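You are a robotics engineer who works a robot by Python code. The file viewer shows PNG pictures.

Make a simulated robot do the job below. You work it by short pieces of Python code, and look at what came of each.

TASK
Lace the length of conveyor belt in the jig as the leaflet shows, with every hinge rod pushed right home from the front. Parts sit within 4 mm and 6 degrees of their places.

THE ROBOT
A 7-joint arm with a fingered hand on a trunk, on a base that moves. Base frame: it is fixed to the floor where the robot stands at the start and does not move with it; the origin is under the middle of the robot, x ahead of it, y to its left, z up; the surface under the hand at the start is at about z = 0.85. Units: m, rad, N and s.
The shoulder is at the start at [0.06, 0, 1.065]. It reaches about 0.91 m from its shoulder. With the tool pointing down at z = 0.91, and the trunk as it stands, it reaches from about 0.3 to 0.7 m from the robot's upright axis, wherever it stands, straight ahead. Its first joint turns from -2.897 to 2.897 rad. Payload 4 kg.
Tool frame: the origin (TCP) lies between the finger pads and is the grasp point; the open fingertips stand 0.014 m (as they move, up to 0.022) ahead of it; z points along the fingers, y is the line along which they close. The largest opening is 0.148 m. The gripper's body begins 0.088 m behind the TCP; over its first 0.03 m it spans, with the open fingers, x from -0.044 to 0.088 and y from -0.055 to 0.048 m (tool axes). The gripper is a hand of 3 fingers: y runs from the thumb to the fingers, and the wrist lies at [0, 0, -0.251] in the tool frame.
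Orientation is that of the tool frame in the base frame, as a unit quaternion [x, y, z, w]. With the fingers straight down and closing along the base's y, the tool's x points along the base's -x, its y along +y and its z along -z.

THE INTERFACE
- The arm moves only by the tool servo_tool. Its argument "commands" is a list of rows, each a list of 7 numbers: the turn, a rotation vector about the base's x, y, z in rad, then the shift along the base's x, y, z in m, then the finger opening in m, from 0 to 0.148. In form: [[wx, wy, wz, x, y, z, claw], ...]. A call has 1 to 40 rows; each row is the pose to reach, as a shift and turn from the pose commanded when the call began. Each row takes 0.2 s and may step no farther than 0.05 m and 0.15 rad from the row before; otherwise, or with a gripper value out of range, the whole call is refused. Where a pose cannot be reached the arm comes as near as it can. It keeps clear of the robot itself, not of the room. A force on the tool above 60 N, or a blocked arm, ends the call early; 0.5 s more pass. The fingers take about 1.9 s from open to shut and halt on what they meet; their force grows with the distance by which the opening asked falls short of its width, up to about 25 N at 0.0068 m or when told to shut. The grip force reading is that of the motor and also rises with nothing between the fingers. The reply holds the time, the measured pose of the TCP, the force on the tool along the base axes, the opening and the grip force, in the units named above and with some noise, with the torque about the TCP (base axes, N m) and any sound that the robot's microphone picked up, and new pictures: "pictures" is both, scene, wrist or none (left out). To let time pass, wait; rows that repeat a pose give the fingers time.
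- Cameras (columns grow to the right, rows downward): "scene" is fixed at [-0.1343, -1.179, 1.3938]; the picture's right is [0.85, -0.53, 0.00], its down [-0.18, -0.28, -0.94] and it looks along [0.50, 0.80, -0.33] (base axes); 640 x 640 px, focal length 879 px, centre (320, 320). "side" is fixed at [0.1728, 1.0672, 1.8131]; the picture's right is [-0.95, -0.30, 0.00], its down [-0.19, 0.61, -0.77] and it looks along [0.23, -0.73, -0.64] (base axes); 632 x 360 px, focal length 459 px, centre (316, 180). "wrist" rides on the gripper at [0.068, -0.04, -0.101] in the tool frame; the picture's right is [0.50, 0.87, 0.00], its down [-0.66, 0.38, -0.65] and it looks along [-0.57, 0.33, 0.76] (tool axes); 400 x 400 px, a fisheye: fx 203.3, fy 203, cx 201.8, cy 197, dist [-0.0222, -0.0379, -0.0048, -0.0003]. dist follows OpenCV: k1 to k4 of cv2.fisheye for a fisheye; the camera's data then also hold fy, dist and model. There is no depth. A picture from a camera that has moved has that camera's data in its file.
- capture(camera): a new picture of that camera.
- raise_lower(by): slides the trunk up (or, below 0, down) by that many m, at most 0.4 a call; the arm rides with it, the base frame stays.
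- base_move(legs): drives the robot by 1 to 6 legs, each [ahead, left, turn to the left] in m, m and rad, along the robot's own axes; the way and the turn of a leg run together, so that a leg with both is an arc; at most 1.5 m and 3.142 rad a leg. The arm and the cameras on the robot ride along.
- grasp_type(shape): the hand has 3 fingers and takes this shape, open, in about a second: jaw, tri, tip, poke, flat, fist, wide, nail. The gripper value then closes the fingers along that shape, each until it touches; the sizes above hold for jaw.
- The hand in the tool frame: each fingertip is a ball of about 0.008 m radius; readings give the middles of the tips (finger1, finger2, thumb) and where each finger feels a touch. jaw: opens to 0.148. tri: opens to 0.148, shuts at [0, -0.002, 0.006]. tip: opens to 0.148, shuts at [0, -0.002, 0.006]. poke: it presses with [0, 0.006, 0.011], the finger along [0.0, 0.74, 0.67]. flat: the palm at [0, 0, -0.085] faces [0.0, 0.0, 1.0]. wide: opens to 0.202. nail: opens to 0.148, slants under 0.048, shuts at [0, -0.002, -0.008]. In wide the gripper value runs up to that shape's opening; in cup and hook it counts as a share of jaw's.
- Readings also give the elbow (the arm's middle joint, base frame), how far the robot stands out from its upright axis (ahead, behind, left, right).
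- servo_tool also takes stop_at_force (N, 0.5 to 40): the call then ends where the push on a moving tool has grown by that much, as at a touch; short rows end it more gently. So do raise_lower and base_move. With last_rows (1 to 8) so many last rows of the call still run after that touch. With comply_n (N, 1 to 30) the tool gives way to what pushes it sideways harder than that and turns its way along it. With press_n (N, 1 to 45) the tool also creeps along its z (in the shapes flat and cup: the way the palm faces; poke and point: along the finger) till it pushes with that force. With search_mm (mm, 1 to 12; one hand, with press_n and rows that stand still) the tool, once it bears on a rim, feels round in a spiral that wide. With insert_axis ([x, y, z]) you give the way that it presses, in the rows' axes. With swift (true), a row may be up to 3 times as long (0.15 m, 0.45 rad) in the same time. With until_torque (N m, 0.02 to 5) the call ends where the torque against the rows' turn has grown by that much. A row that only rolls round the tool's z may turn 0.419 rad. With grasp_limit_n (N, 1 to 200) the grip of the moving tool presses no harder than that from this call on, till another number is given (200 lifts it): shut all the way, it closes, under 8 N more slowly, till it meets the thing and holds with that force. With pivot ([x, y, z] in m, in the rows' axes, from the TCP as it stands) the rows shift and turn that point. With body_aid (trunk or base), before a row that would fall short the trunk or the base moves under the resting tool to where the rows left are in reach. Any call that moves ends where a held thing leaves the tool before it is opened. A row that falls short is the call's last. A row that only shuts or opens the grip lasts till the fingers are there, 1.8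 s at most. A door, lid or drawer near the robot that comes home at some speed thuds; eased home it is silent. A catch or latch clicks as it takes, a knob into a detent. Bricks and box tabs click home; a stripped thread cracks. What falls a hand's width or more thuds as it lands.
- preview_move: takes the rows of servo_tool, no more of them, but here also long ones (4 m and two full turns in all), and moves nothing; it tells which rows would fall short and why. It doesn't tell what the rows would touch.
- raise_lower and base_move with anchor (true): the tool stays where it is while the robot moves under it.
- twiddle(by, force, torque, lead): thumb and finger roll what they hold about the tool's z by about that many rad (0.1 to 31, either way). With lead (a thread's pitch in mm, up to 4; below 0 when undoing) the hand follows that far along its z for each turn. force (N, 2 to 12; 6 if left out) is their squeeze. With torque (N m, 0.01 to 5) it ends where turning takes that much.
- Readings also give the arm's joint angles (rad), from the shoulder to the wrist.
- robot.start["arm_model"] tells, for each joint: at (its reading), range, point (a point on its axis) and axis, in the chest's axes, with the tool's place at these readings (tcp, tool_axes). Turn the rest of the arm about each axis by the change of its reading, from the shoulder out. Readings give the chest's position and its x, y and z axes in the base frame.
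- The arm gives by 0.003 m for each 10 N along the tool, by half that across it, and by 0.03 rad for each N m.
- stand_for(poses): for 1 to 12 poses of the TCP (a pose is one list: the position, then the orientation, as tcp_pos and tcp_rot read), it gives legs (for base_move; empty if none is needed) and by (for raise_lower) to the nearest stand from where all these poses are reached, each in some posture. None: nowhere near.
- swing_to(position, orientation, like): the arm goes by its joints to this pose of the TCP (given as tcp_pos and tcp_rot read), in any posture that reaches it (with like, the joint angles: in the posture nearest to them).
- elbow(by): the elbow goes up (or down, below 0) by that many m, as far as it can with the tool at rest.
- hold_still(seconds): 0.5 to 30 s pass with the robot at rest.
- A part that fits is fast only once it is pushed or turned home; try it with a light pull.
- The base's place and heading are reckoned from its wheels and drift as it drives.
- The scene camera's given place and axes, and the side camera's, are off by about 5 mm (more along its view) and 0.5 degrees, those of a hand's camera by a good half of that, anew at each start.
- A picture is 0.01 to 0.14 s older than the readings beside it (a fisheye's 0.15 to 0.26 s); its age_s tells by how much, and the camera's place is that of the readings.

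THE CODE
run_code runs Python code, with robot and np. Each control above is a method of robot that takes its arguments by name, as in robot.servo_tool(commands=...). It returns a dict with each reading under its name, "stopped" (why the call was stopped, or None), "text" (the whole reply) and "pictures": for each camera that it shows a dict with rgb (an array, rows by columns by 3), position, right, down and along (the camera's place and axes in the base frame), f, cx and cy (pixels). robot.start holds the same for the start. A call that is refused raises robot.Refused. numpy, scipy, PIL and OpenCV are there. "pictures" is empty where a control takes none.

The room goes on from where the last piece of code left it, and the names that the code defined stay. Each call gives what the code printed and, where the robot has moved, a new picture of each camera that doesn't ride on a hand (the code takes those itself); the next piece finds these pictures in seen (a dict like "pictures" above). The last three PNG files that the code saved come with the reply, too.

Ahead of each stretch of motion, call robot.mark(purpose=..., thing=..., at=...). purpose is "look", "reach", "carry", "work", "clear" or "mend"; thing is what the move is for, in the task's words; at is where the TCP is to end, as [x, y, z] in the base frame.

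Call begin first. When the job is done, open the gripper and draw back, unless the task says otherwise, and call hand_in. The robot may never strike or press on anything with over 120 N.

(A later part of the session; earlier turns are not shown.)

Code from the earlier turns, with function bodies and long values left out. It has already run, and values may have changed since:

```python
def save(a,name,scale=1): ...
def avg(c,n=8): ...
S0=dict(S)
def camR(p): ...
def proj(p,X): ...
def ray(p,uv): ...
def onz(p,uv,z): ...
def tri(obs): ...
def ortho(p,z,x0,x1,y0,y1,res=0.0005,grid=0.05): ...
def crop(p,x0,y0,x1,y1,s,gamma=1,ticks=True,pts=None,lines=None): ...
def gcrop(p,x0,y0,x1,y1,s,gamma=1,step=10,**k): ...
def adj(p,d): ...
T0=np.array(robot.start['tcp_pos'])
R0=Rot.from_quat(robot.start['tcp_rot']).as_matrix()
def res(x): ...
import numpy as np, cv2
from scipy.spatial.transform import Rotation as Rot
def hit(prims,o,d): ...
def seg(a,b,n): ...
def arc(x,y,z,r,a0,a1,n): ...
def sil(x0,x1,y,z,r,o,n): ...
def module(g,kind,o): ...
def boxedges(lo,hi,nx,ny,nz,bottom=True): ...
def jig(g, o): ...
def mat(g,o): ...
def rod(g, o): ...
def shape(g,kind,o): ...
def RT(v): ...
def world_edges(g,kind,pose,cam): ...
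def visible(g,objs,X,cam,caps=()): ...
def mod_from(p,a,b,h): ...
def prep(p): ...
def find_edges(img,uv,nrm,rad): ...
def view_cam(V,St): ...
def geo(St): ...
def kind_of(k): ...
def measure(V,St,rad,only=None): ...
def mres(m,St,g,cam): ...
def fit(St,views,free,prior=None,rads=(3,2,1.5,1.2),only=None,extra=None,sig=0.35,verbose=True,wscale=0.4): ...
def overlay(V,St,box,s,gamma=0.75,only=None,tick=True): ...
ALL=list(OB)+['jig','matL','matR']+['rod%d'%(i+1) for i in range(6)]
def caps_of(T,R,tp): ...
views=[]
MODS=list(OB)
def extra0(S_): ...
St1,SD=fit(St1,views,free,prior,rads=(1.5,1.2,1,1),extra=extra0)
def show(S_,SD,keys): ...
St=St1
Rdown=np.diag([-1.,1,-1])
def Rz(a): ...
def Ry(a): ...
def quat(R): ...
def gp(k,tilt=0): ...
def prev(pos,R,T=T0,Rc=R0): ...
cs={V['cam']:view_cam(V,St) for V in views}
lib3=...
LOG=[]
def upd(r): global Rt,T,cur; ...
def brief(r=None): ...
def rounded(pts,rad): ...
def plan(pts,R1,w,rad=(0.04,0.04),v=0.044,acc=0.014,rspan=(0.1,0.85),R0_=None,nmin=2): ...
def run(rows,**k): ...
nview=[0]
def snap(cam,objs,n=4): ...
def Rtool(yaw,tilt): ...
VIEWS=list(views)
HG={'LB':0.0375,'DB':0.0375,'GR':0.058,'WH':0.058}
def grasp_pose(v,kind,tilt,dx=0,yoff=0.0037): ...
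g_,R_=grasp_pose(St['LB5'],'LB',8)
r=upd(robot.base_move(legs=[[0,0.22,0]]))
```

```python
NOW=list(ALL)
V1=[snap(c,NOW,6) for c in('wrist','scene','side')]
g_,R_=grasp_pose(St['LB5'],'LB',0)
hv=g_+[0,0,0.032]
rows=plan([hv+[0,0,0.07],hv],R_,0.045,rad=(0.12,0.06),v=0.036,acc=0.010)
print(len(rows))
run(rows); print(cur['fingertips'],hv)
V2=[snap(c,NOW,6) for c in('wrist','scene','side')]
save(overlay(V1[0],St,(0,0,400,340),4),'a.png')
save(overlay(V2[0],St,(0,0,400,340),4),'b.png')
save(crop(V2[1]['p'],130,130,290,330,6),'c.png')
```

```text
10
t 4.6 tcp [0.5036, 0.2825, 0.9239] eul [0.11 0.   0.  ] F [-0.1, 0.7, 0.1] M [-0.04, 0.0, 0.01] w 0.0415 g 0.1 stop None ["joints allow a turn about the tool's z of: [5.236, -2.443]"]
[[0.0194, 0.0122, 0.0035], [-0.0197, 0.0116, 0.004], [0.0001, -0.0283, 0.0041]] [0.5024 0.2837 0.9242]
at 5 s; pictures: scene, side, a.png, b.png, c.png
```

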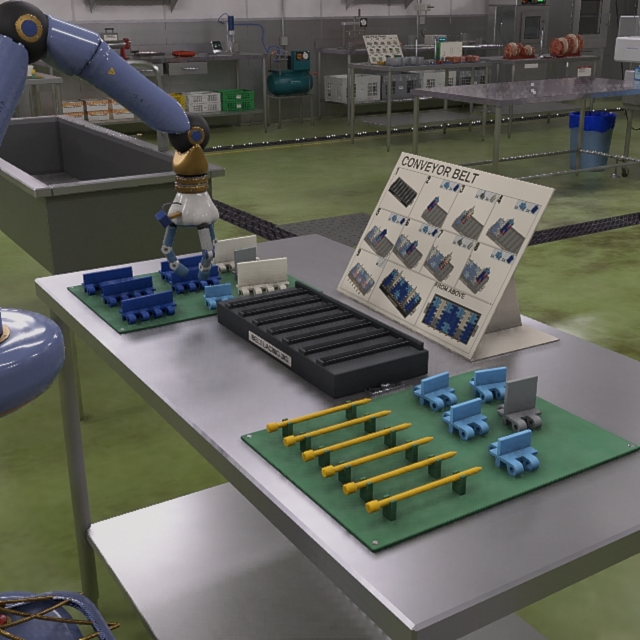

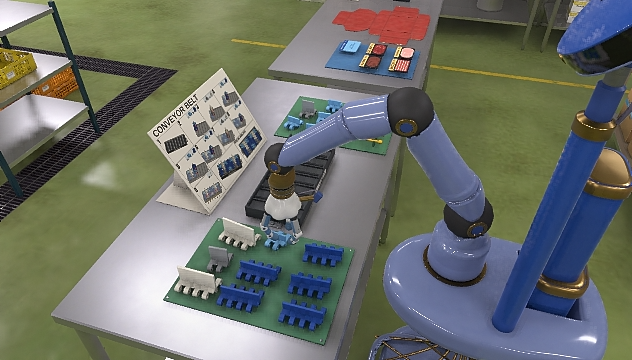

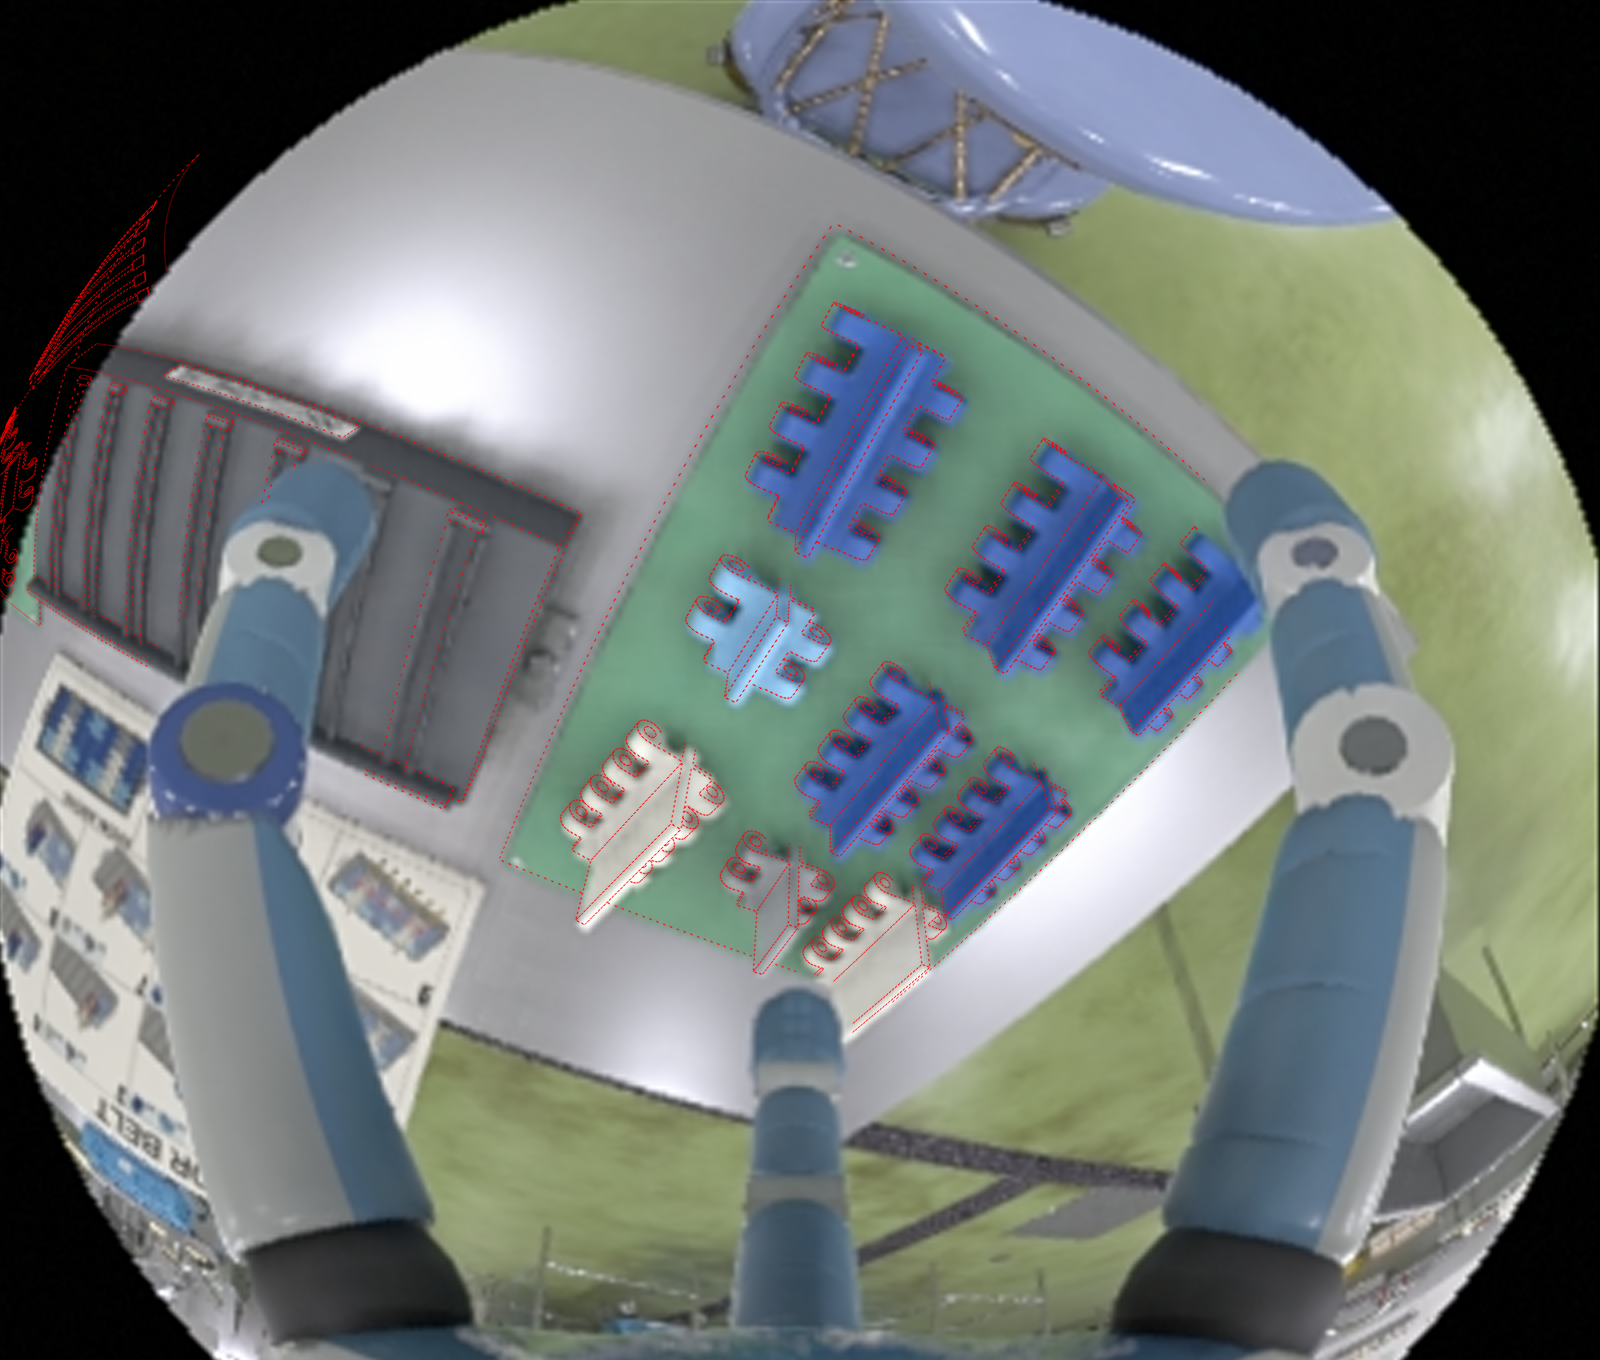

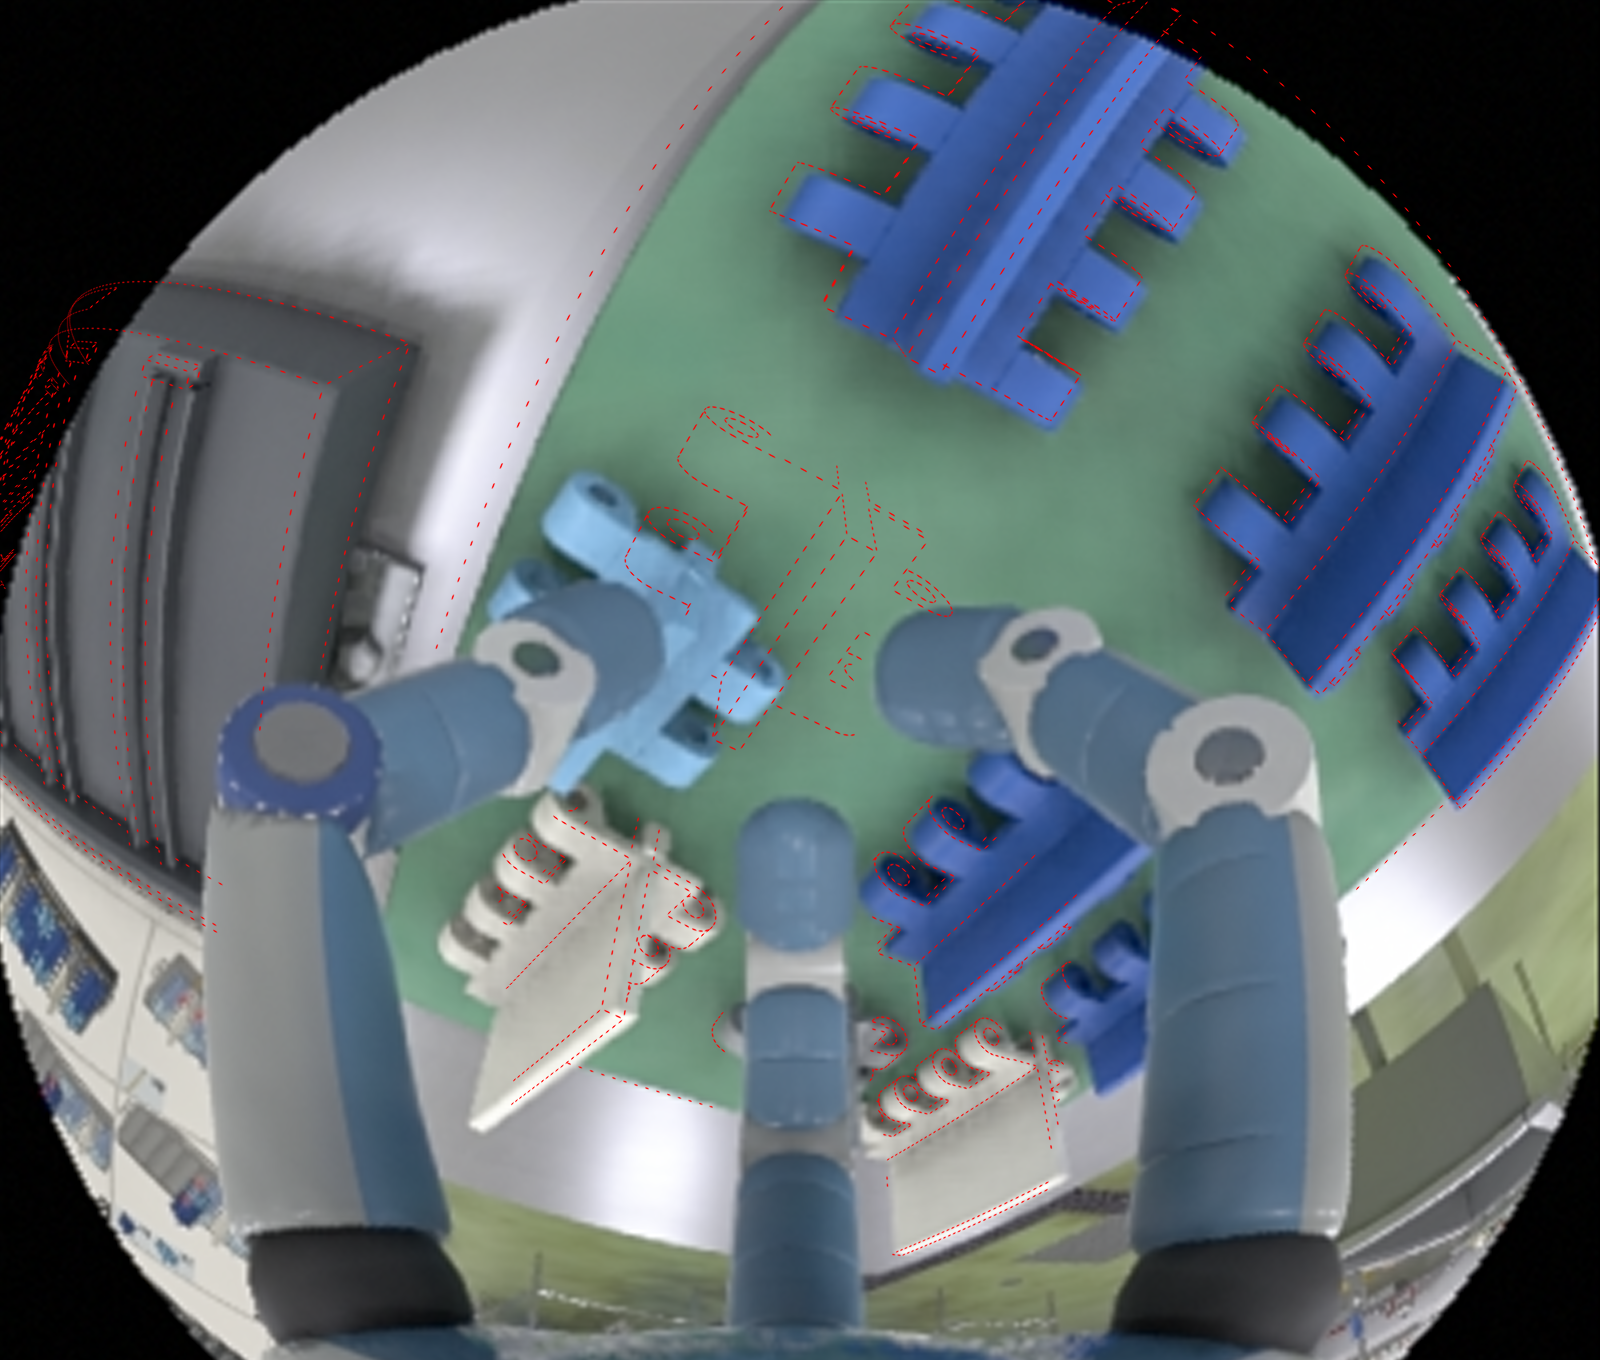

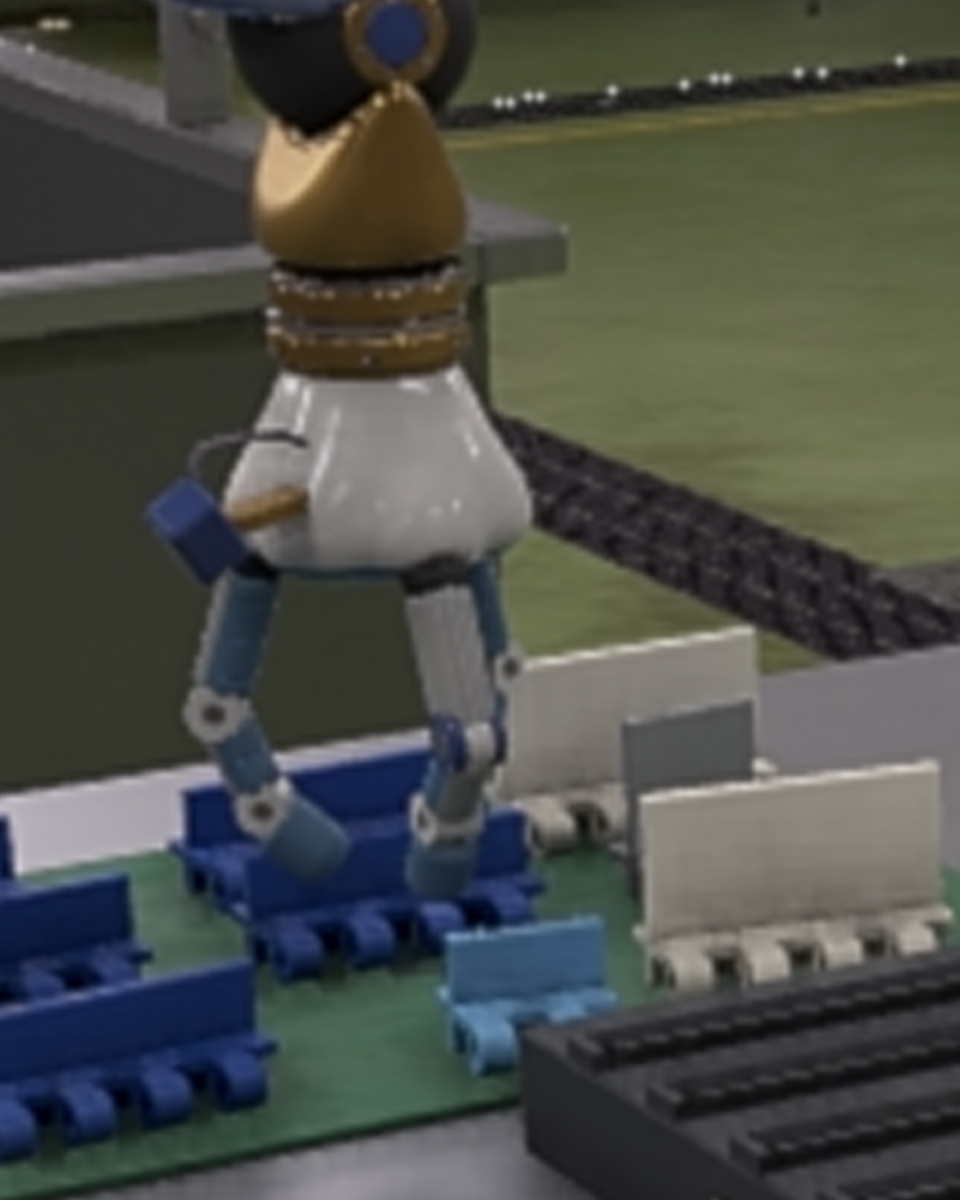

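```python
def toolray(V,uv):
    cam=view_cam(V,St); return (cam['position']-V['tcp'])@V['Rt'],ray(cam,uv)@V['Rt']
for V,P in[(V1[0],[(278,552),(227,741),(1315,552),(1373,745)]),(V2[0],[(537,657),(301,741),(1036,645),(1230,755)])]:
    for i,uv in enumerate(P):
        o,d=toolray(V,np.array(uv)/4)
        u=np.array([0,-1,0]) if i<2 else np.array([.866,.5,0]); n=np.array([1,0,0]) if i<2 else np.array([.5,-.866,0])
        off=0.008 if i%2==0 else 0.0105
        X=o+d*(off-o@n)/(d@n); print(i,round(X@u,4),round(X[2],4))
    print(o,V['tips'])
cam=view_cam(V2[1],St)
St['LB5'],L_=mod_from(cam,(130+445/6,130+934/6),(130+602/6,130+917/6),0.0384); print(St['LB5'],L_)
save(overlay(V2[0],St,(100,90,240,230),8),'a.png')
```

```text
0 0.0801 -0.0144
1 0.0662 -0.0476
2 0.0792 -0.0135
3 0.0666 -0.0479
[ 0.0683 -0.0377 -0.0953] [[ 0.0704  0.0408  0.0054]
 [-0.0708  0.0404  0.0059]
 [-0.0005 -0.0816  0.0058]]
0 0.0411 -0.0112
1 0.0588 -0.0422
2 0.0401 -0.0073
3 0.0535 -0.0406
[ 0.068  -0.0374 -0.094 ] [[ 0.0194  0.0122  0.0035]
 [-0.0197  0.0116  0.004 ]
 [ 0.0001 -0.0283  0.0041]]
[ 0.534   0.2578  0.8546  0.      0.     -0.2212] 0.05005863245615601
at 5 s; pictures: a.png
```

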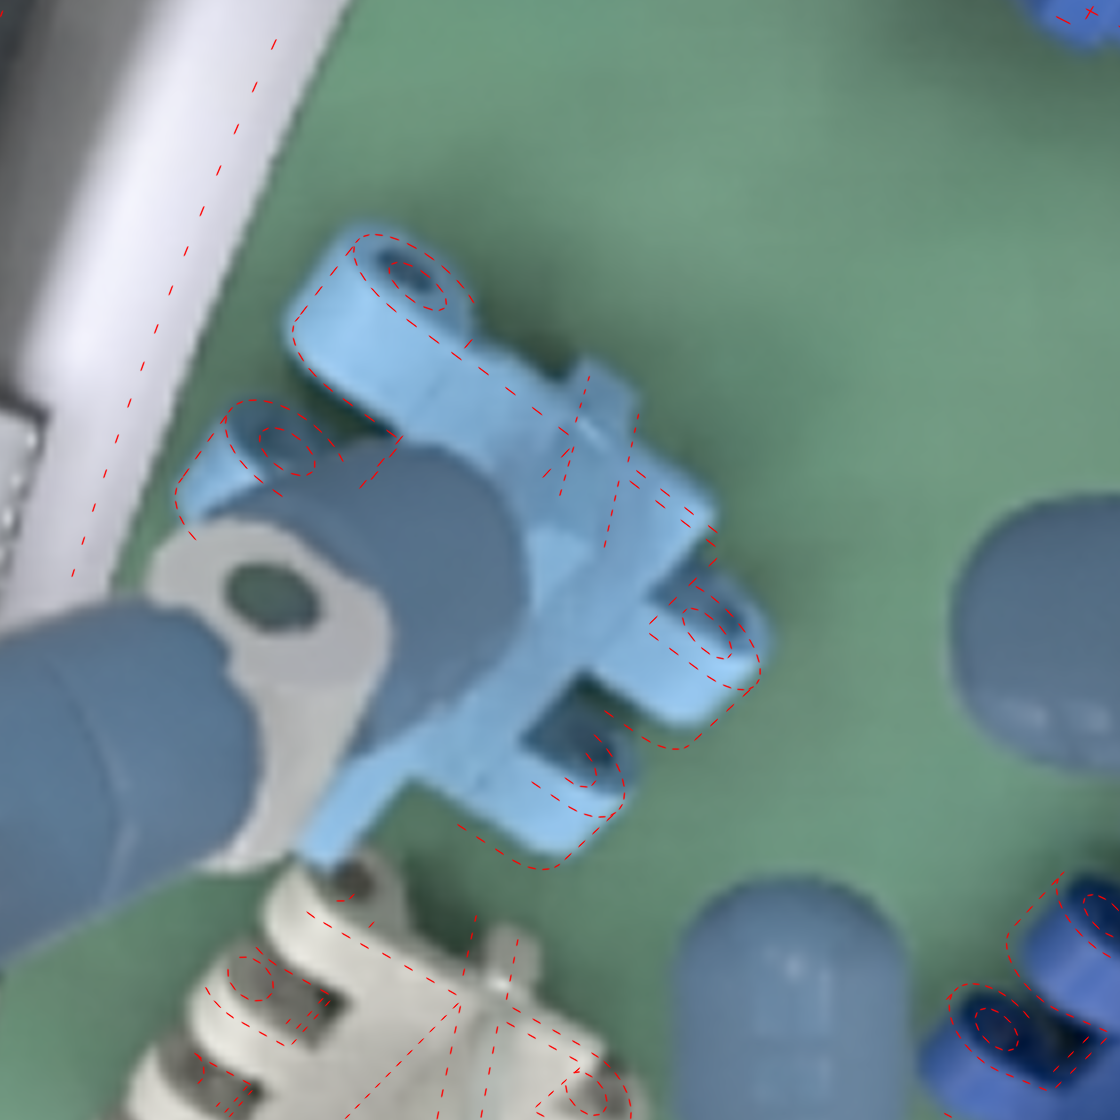

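```python
views[2]['Rt']=R0; views[2]['tips']=np.array(robot.start['fingertips'])
for V in (views[2],V1[0],V2[0]): print((V['p']['position']-V['tcp'])@V['Rt'], Rot.from_matrix(V['Rt'].T@camR(V['p']).T).as_rotvec())
def caps_of(T,R,tp):
    caps=[]
    for t in np.array(tp):
        rr=np.linalg.norm(t[:2]); u=np.r_[t[:2]/rr,0]; Z=np.array([0,0,1.])
        f=lambda a: np.interp(rr,[0.008,0.025,0.082],a)
        j2=u*f([0.026,0.041,0.080])+Z*f([-0.008,-0.012,-0.017]); j1=u*f([0.048,0.056,0.067])+Z*f([-0.041,-0.045,-0.051]); b=u*0.040+Z*-0.095
        W_=lambda x:T+R@x
        caps+=[(W_(t),W_(j2),0.0108),(W_(j2),W_(j1),0.0118),(W_(j1),W_(b),0.0135)]
    return caps
def capmask(V,St):
    cam=view_cam(V,St); H,W=V['img'].shape[:2]; d=ray(cam,np.stack(np.meshgrid(np.arange(W),np.arange(H)),-1).astype(float)); m=np.zeros((H,W),bool)
    for a,b,r in V['caps']:
        for s in np.linspace(0,1,8):
            c=a+(b-a)*s-cam['position']; tt=d@c; m|=(c@c-tt*tt<r*r)&(tt>0)
    return m
V=V2[0]; V['caps']=caps_of(V['tcp'],V['Rt'],V['tips'])
S_=dict(St); S_['c_wrist']=np.zeros(6)
def drawmask(im,m,box,s):
    cs,_=cv2.findContours(m.astype(np.uint8),cv2.RETR_LIST,cv2.CHAIN_APPROX_NONE)
    for c in cs: cv2.polylines(im,[((c[:,0]-box[:2])*s).astype(np.int32)],True,(255,255,0),1)
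    return im
save(drawmask(overlay(V,S_,(0,0,400,340),4),capmask(V,S_),(0,0),4),'a.png')
V=V1[0]; V['caps']=caps_of(V['tcp'],V['Rt'],V['tips'])
save(drawmask(overlay(V,S_,(0,0,400,340),4),capmask(V,S_),(0,0),4),'b.png')
```

```text
[ 0.0683 -0.0378 -0.102 ] [-0.6434 -0.3729  1.0003]
[ 0.0691 -0.0398 -0.1025] [-0.6451 -0.3762  1.0004]
[ 0.0688 -0.0395 -0.1012] [-0.6446 -0.3724  0.9996]
at 5 s; pictures: a.png, b.png
```

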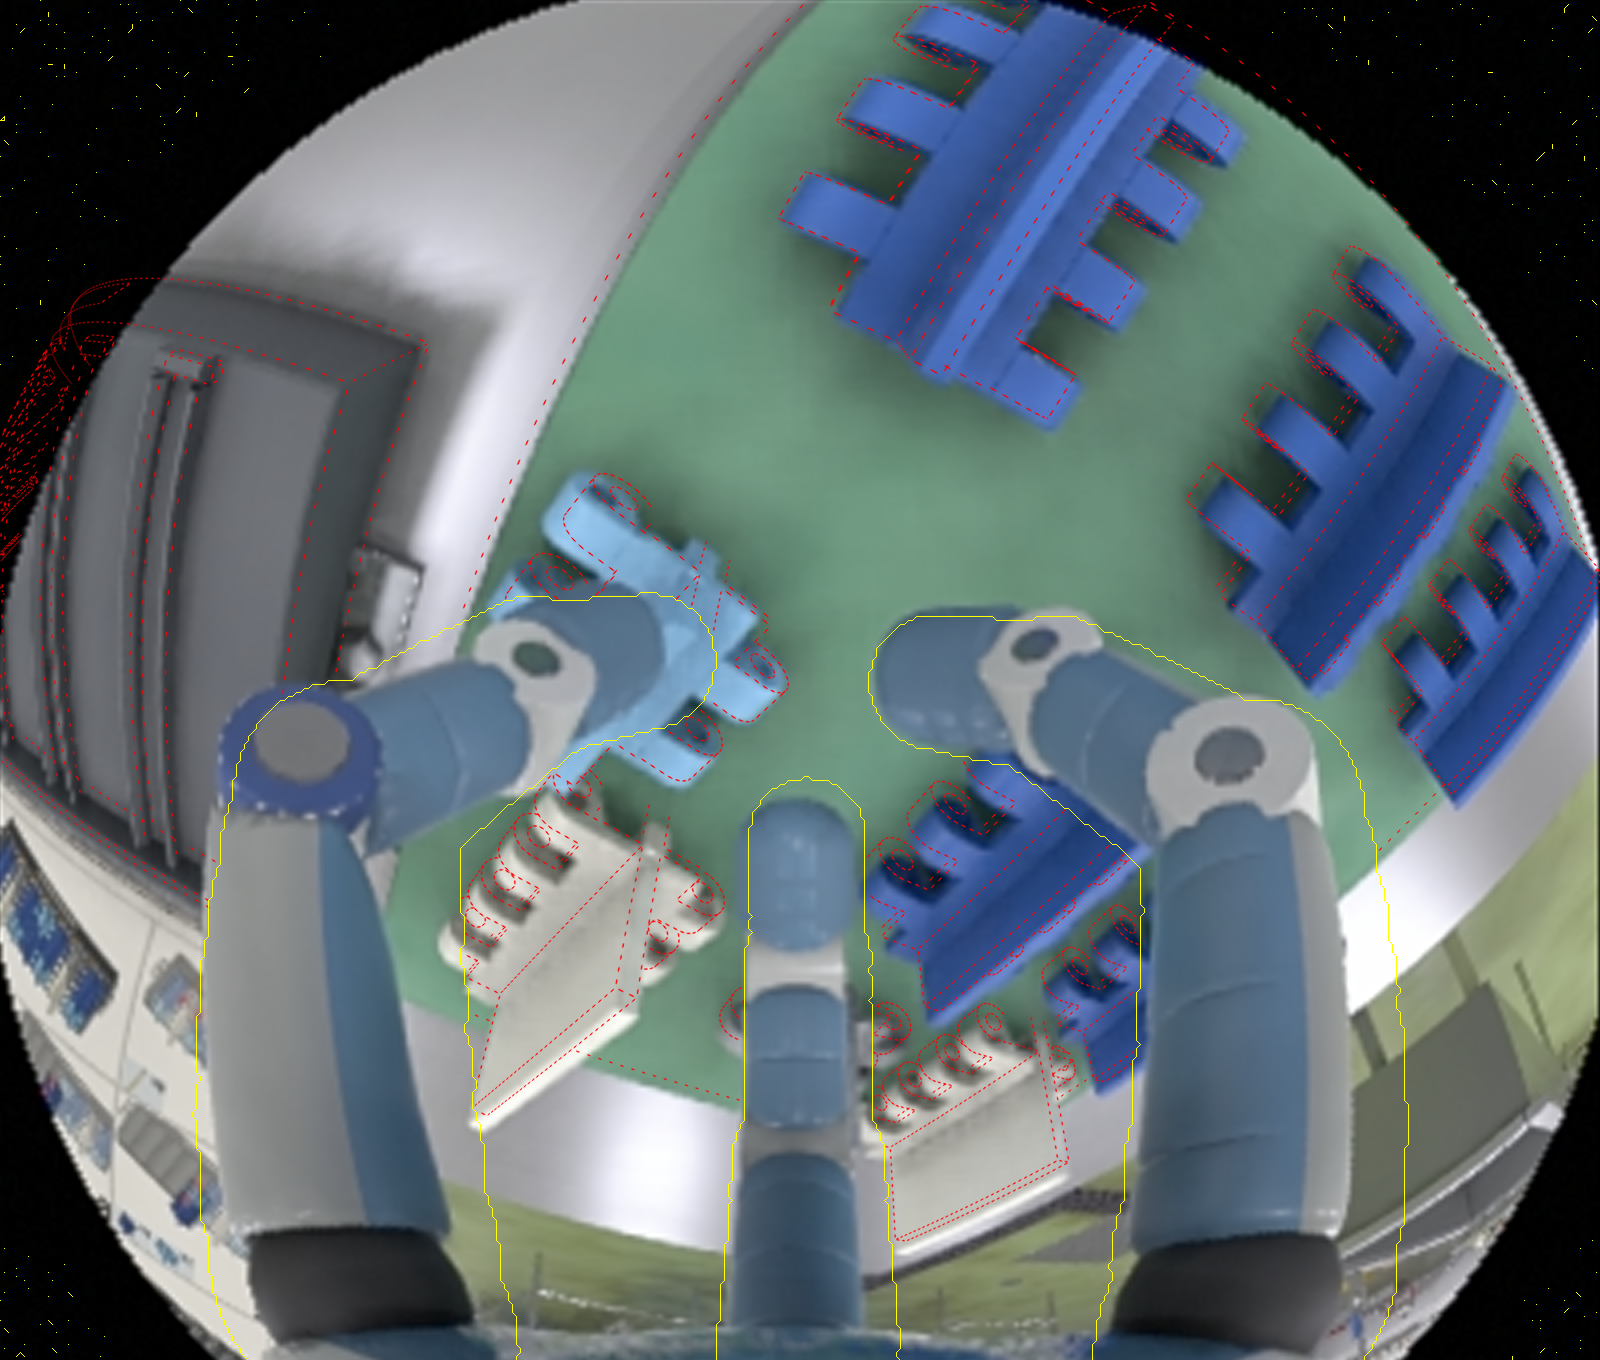

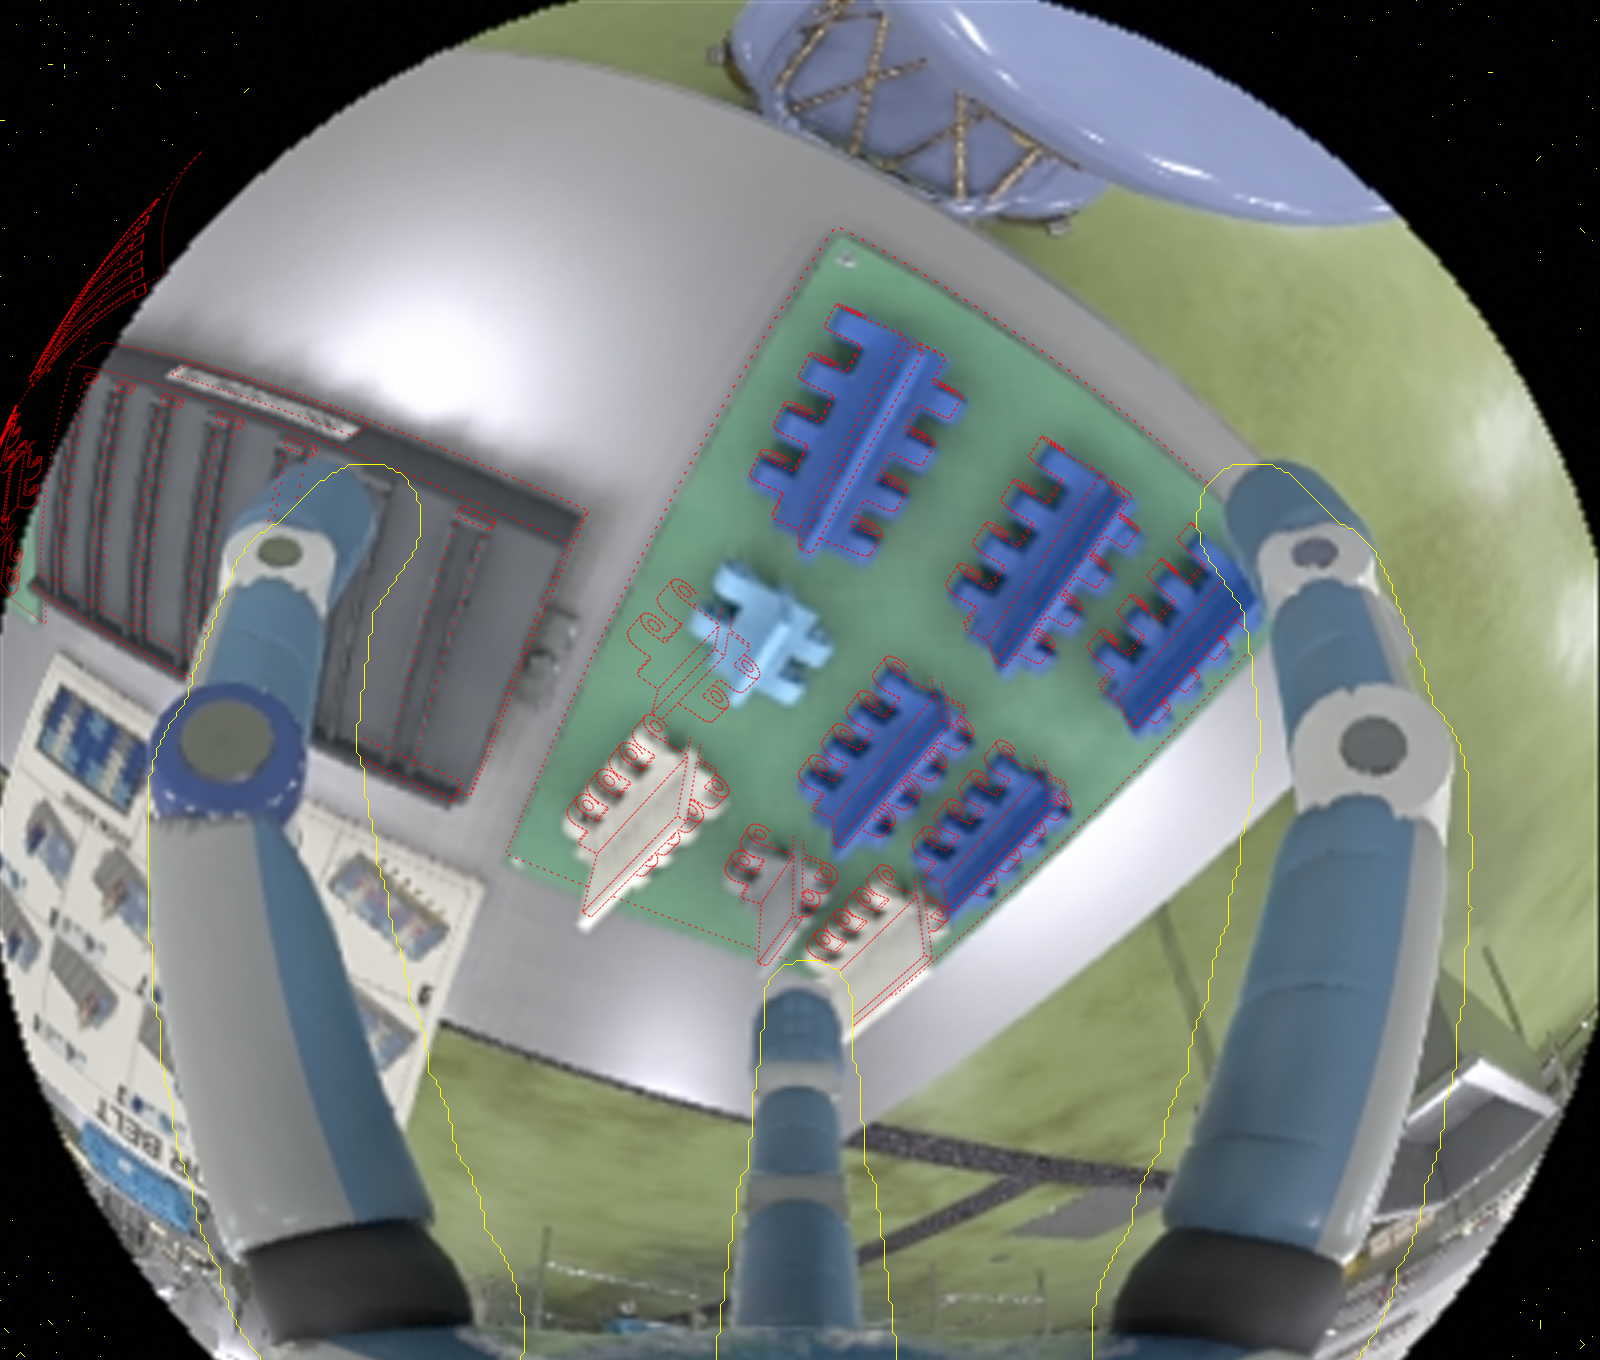

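```python
def rect(V,S_,target,fov,size=1200,up=(1,0,0),gamma=1,gain=1):
    """virtual pinhole view toward a world point"""
    cam=view_cam(V,S_); a=np.array(target)-cam['position']; a/=np.linalg.norm(a)
    r=np.cross(a,up); r/=np.linalg.norm(r); d=np.cross(a,r); f=size/2/np.tan(np.radians(fov)/2)
    vc=dict(position=cam['position'],right=r,down=d,along=a,f=f,cx=size/2,cy=size/2)
    g=np.stack(np.meshgrid(np.arange(size),np.arange(size)),-1).astype(float)
    uv=proj(cam,cam['position']+ray(vc,g)).astype(np.float32)
    im=cv2.remap(V['p']['f32'].astype(np.float32),uv[...,0],uv[...,1],cv2.INTER_CUBIC)
    return np.clip(255*(np.clip(im,0,255)*gain/255)**gamma,0,255).astype(np.uint8),vc
im,vc=rect(V2[0],St,(0.55,0.136,0.889),55,gain=2.2); save(im,'a.png')
im,vc=rect(V2[0],St,(0.42,0.268,0.87),60); save(im,'b.png')
im,vc=rect(V2[0],St,(0.41,0.41,0.87),50,gain=1.4); save(im,'c.png')
```

```text
at 5 s; pictures: a.png, b.png, c.png
```

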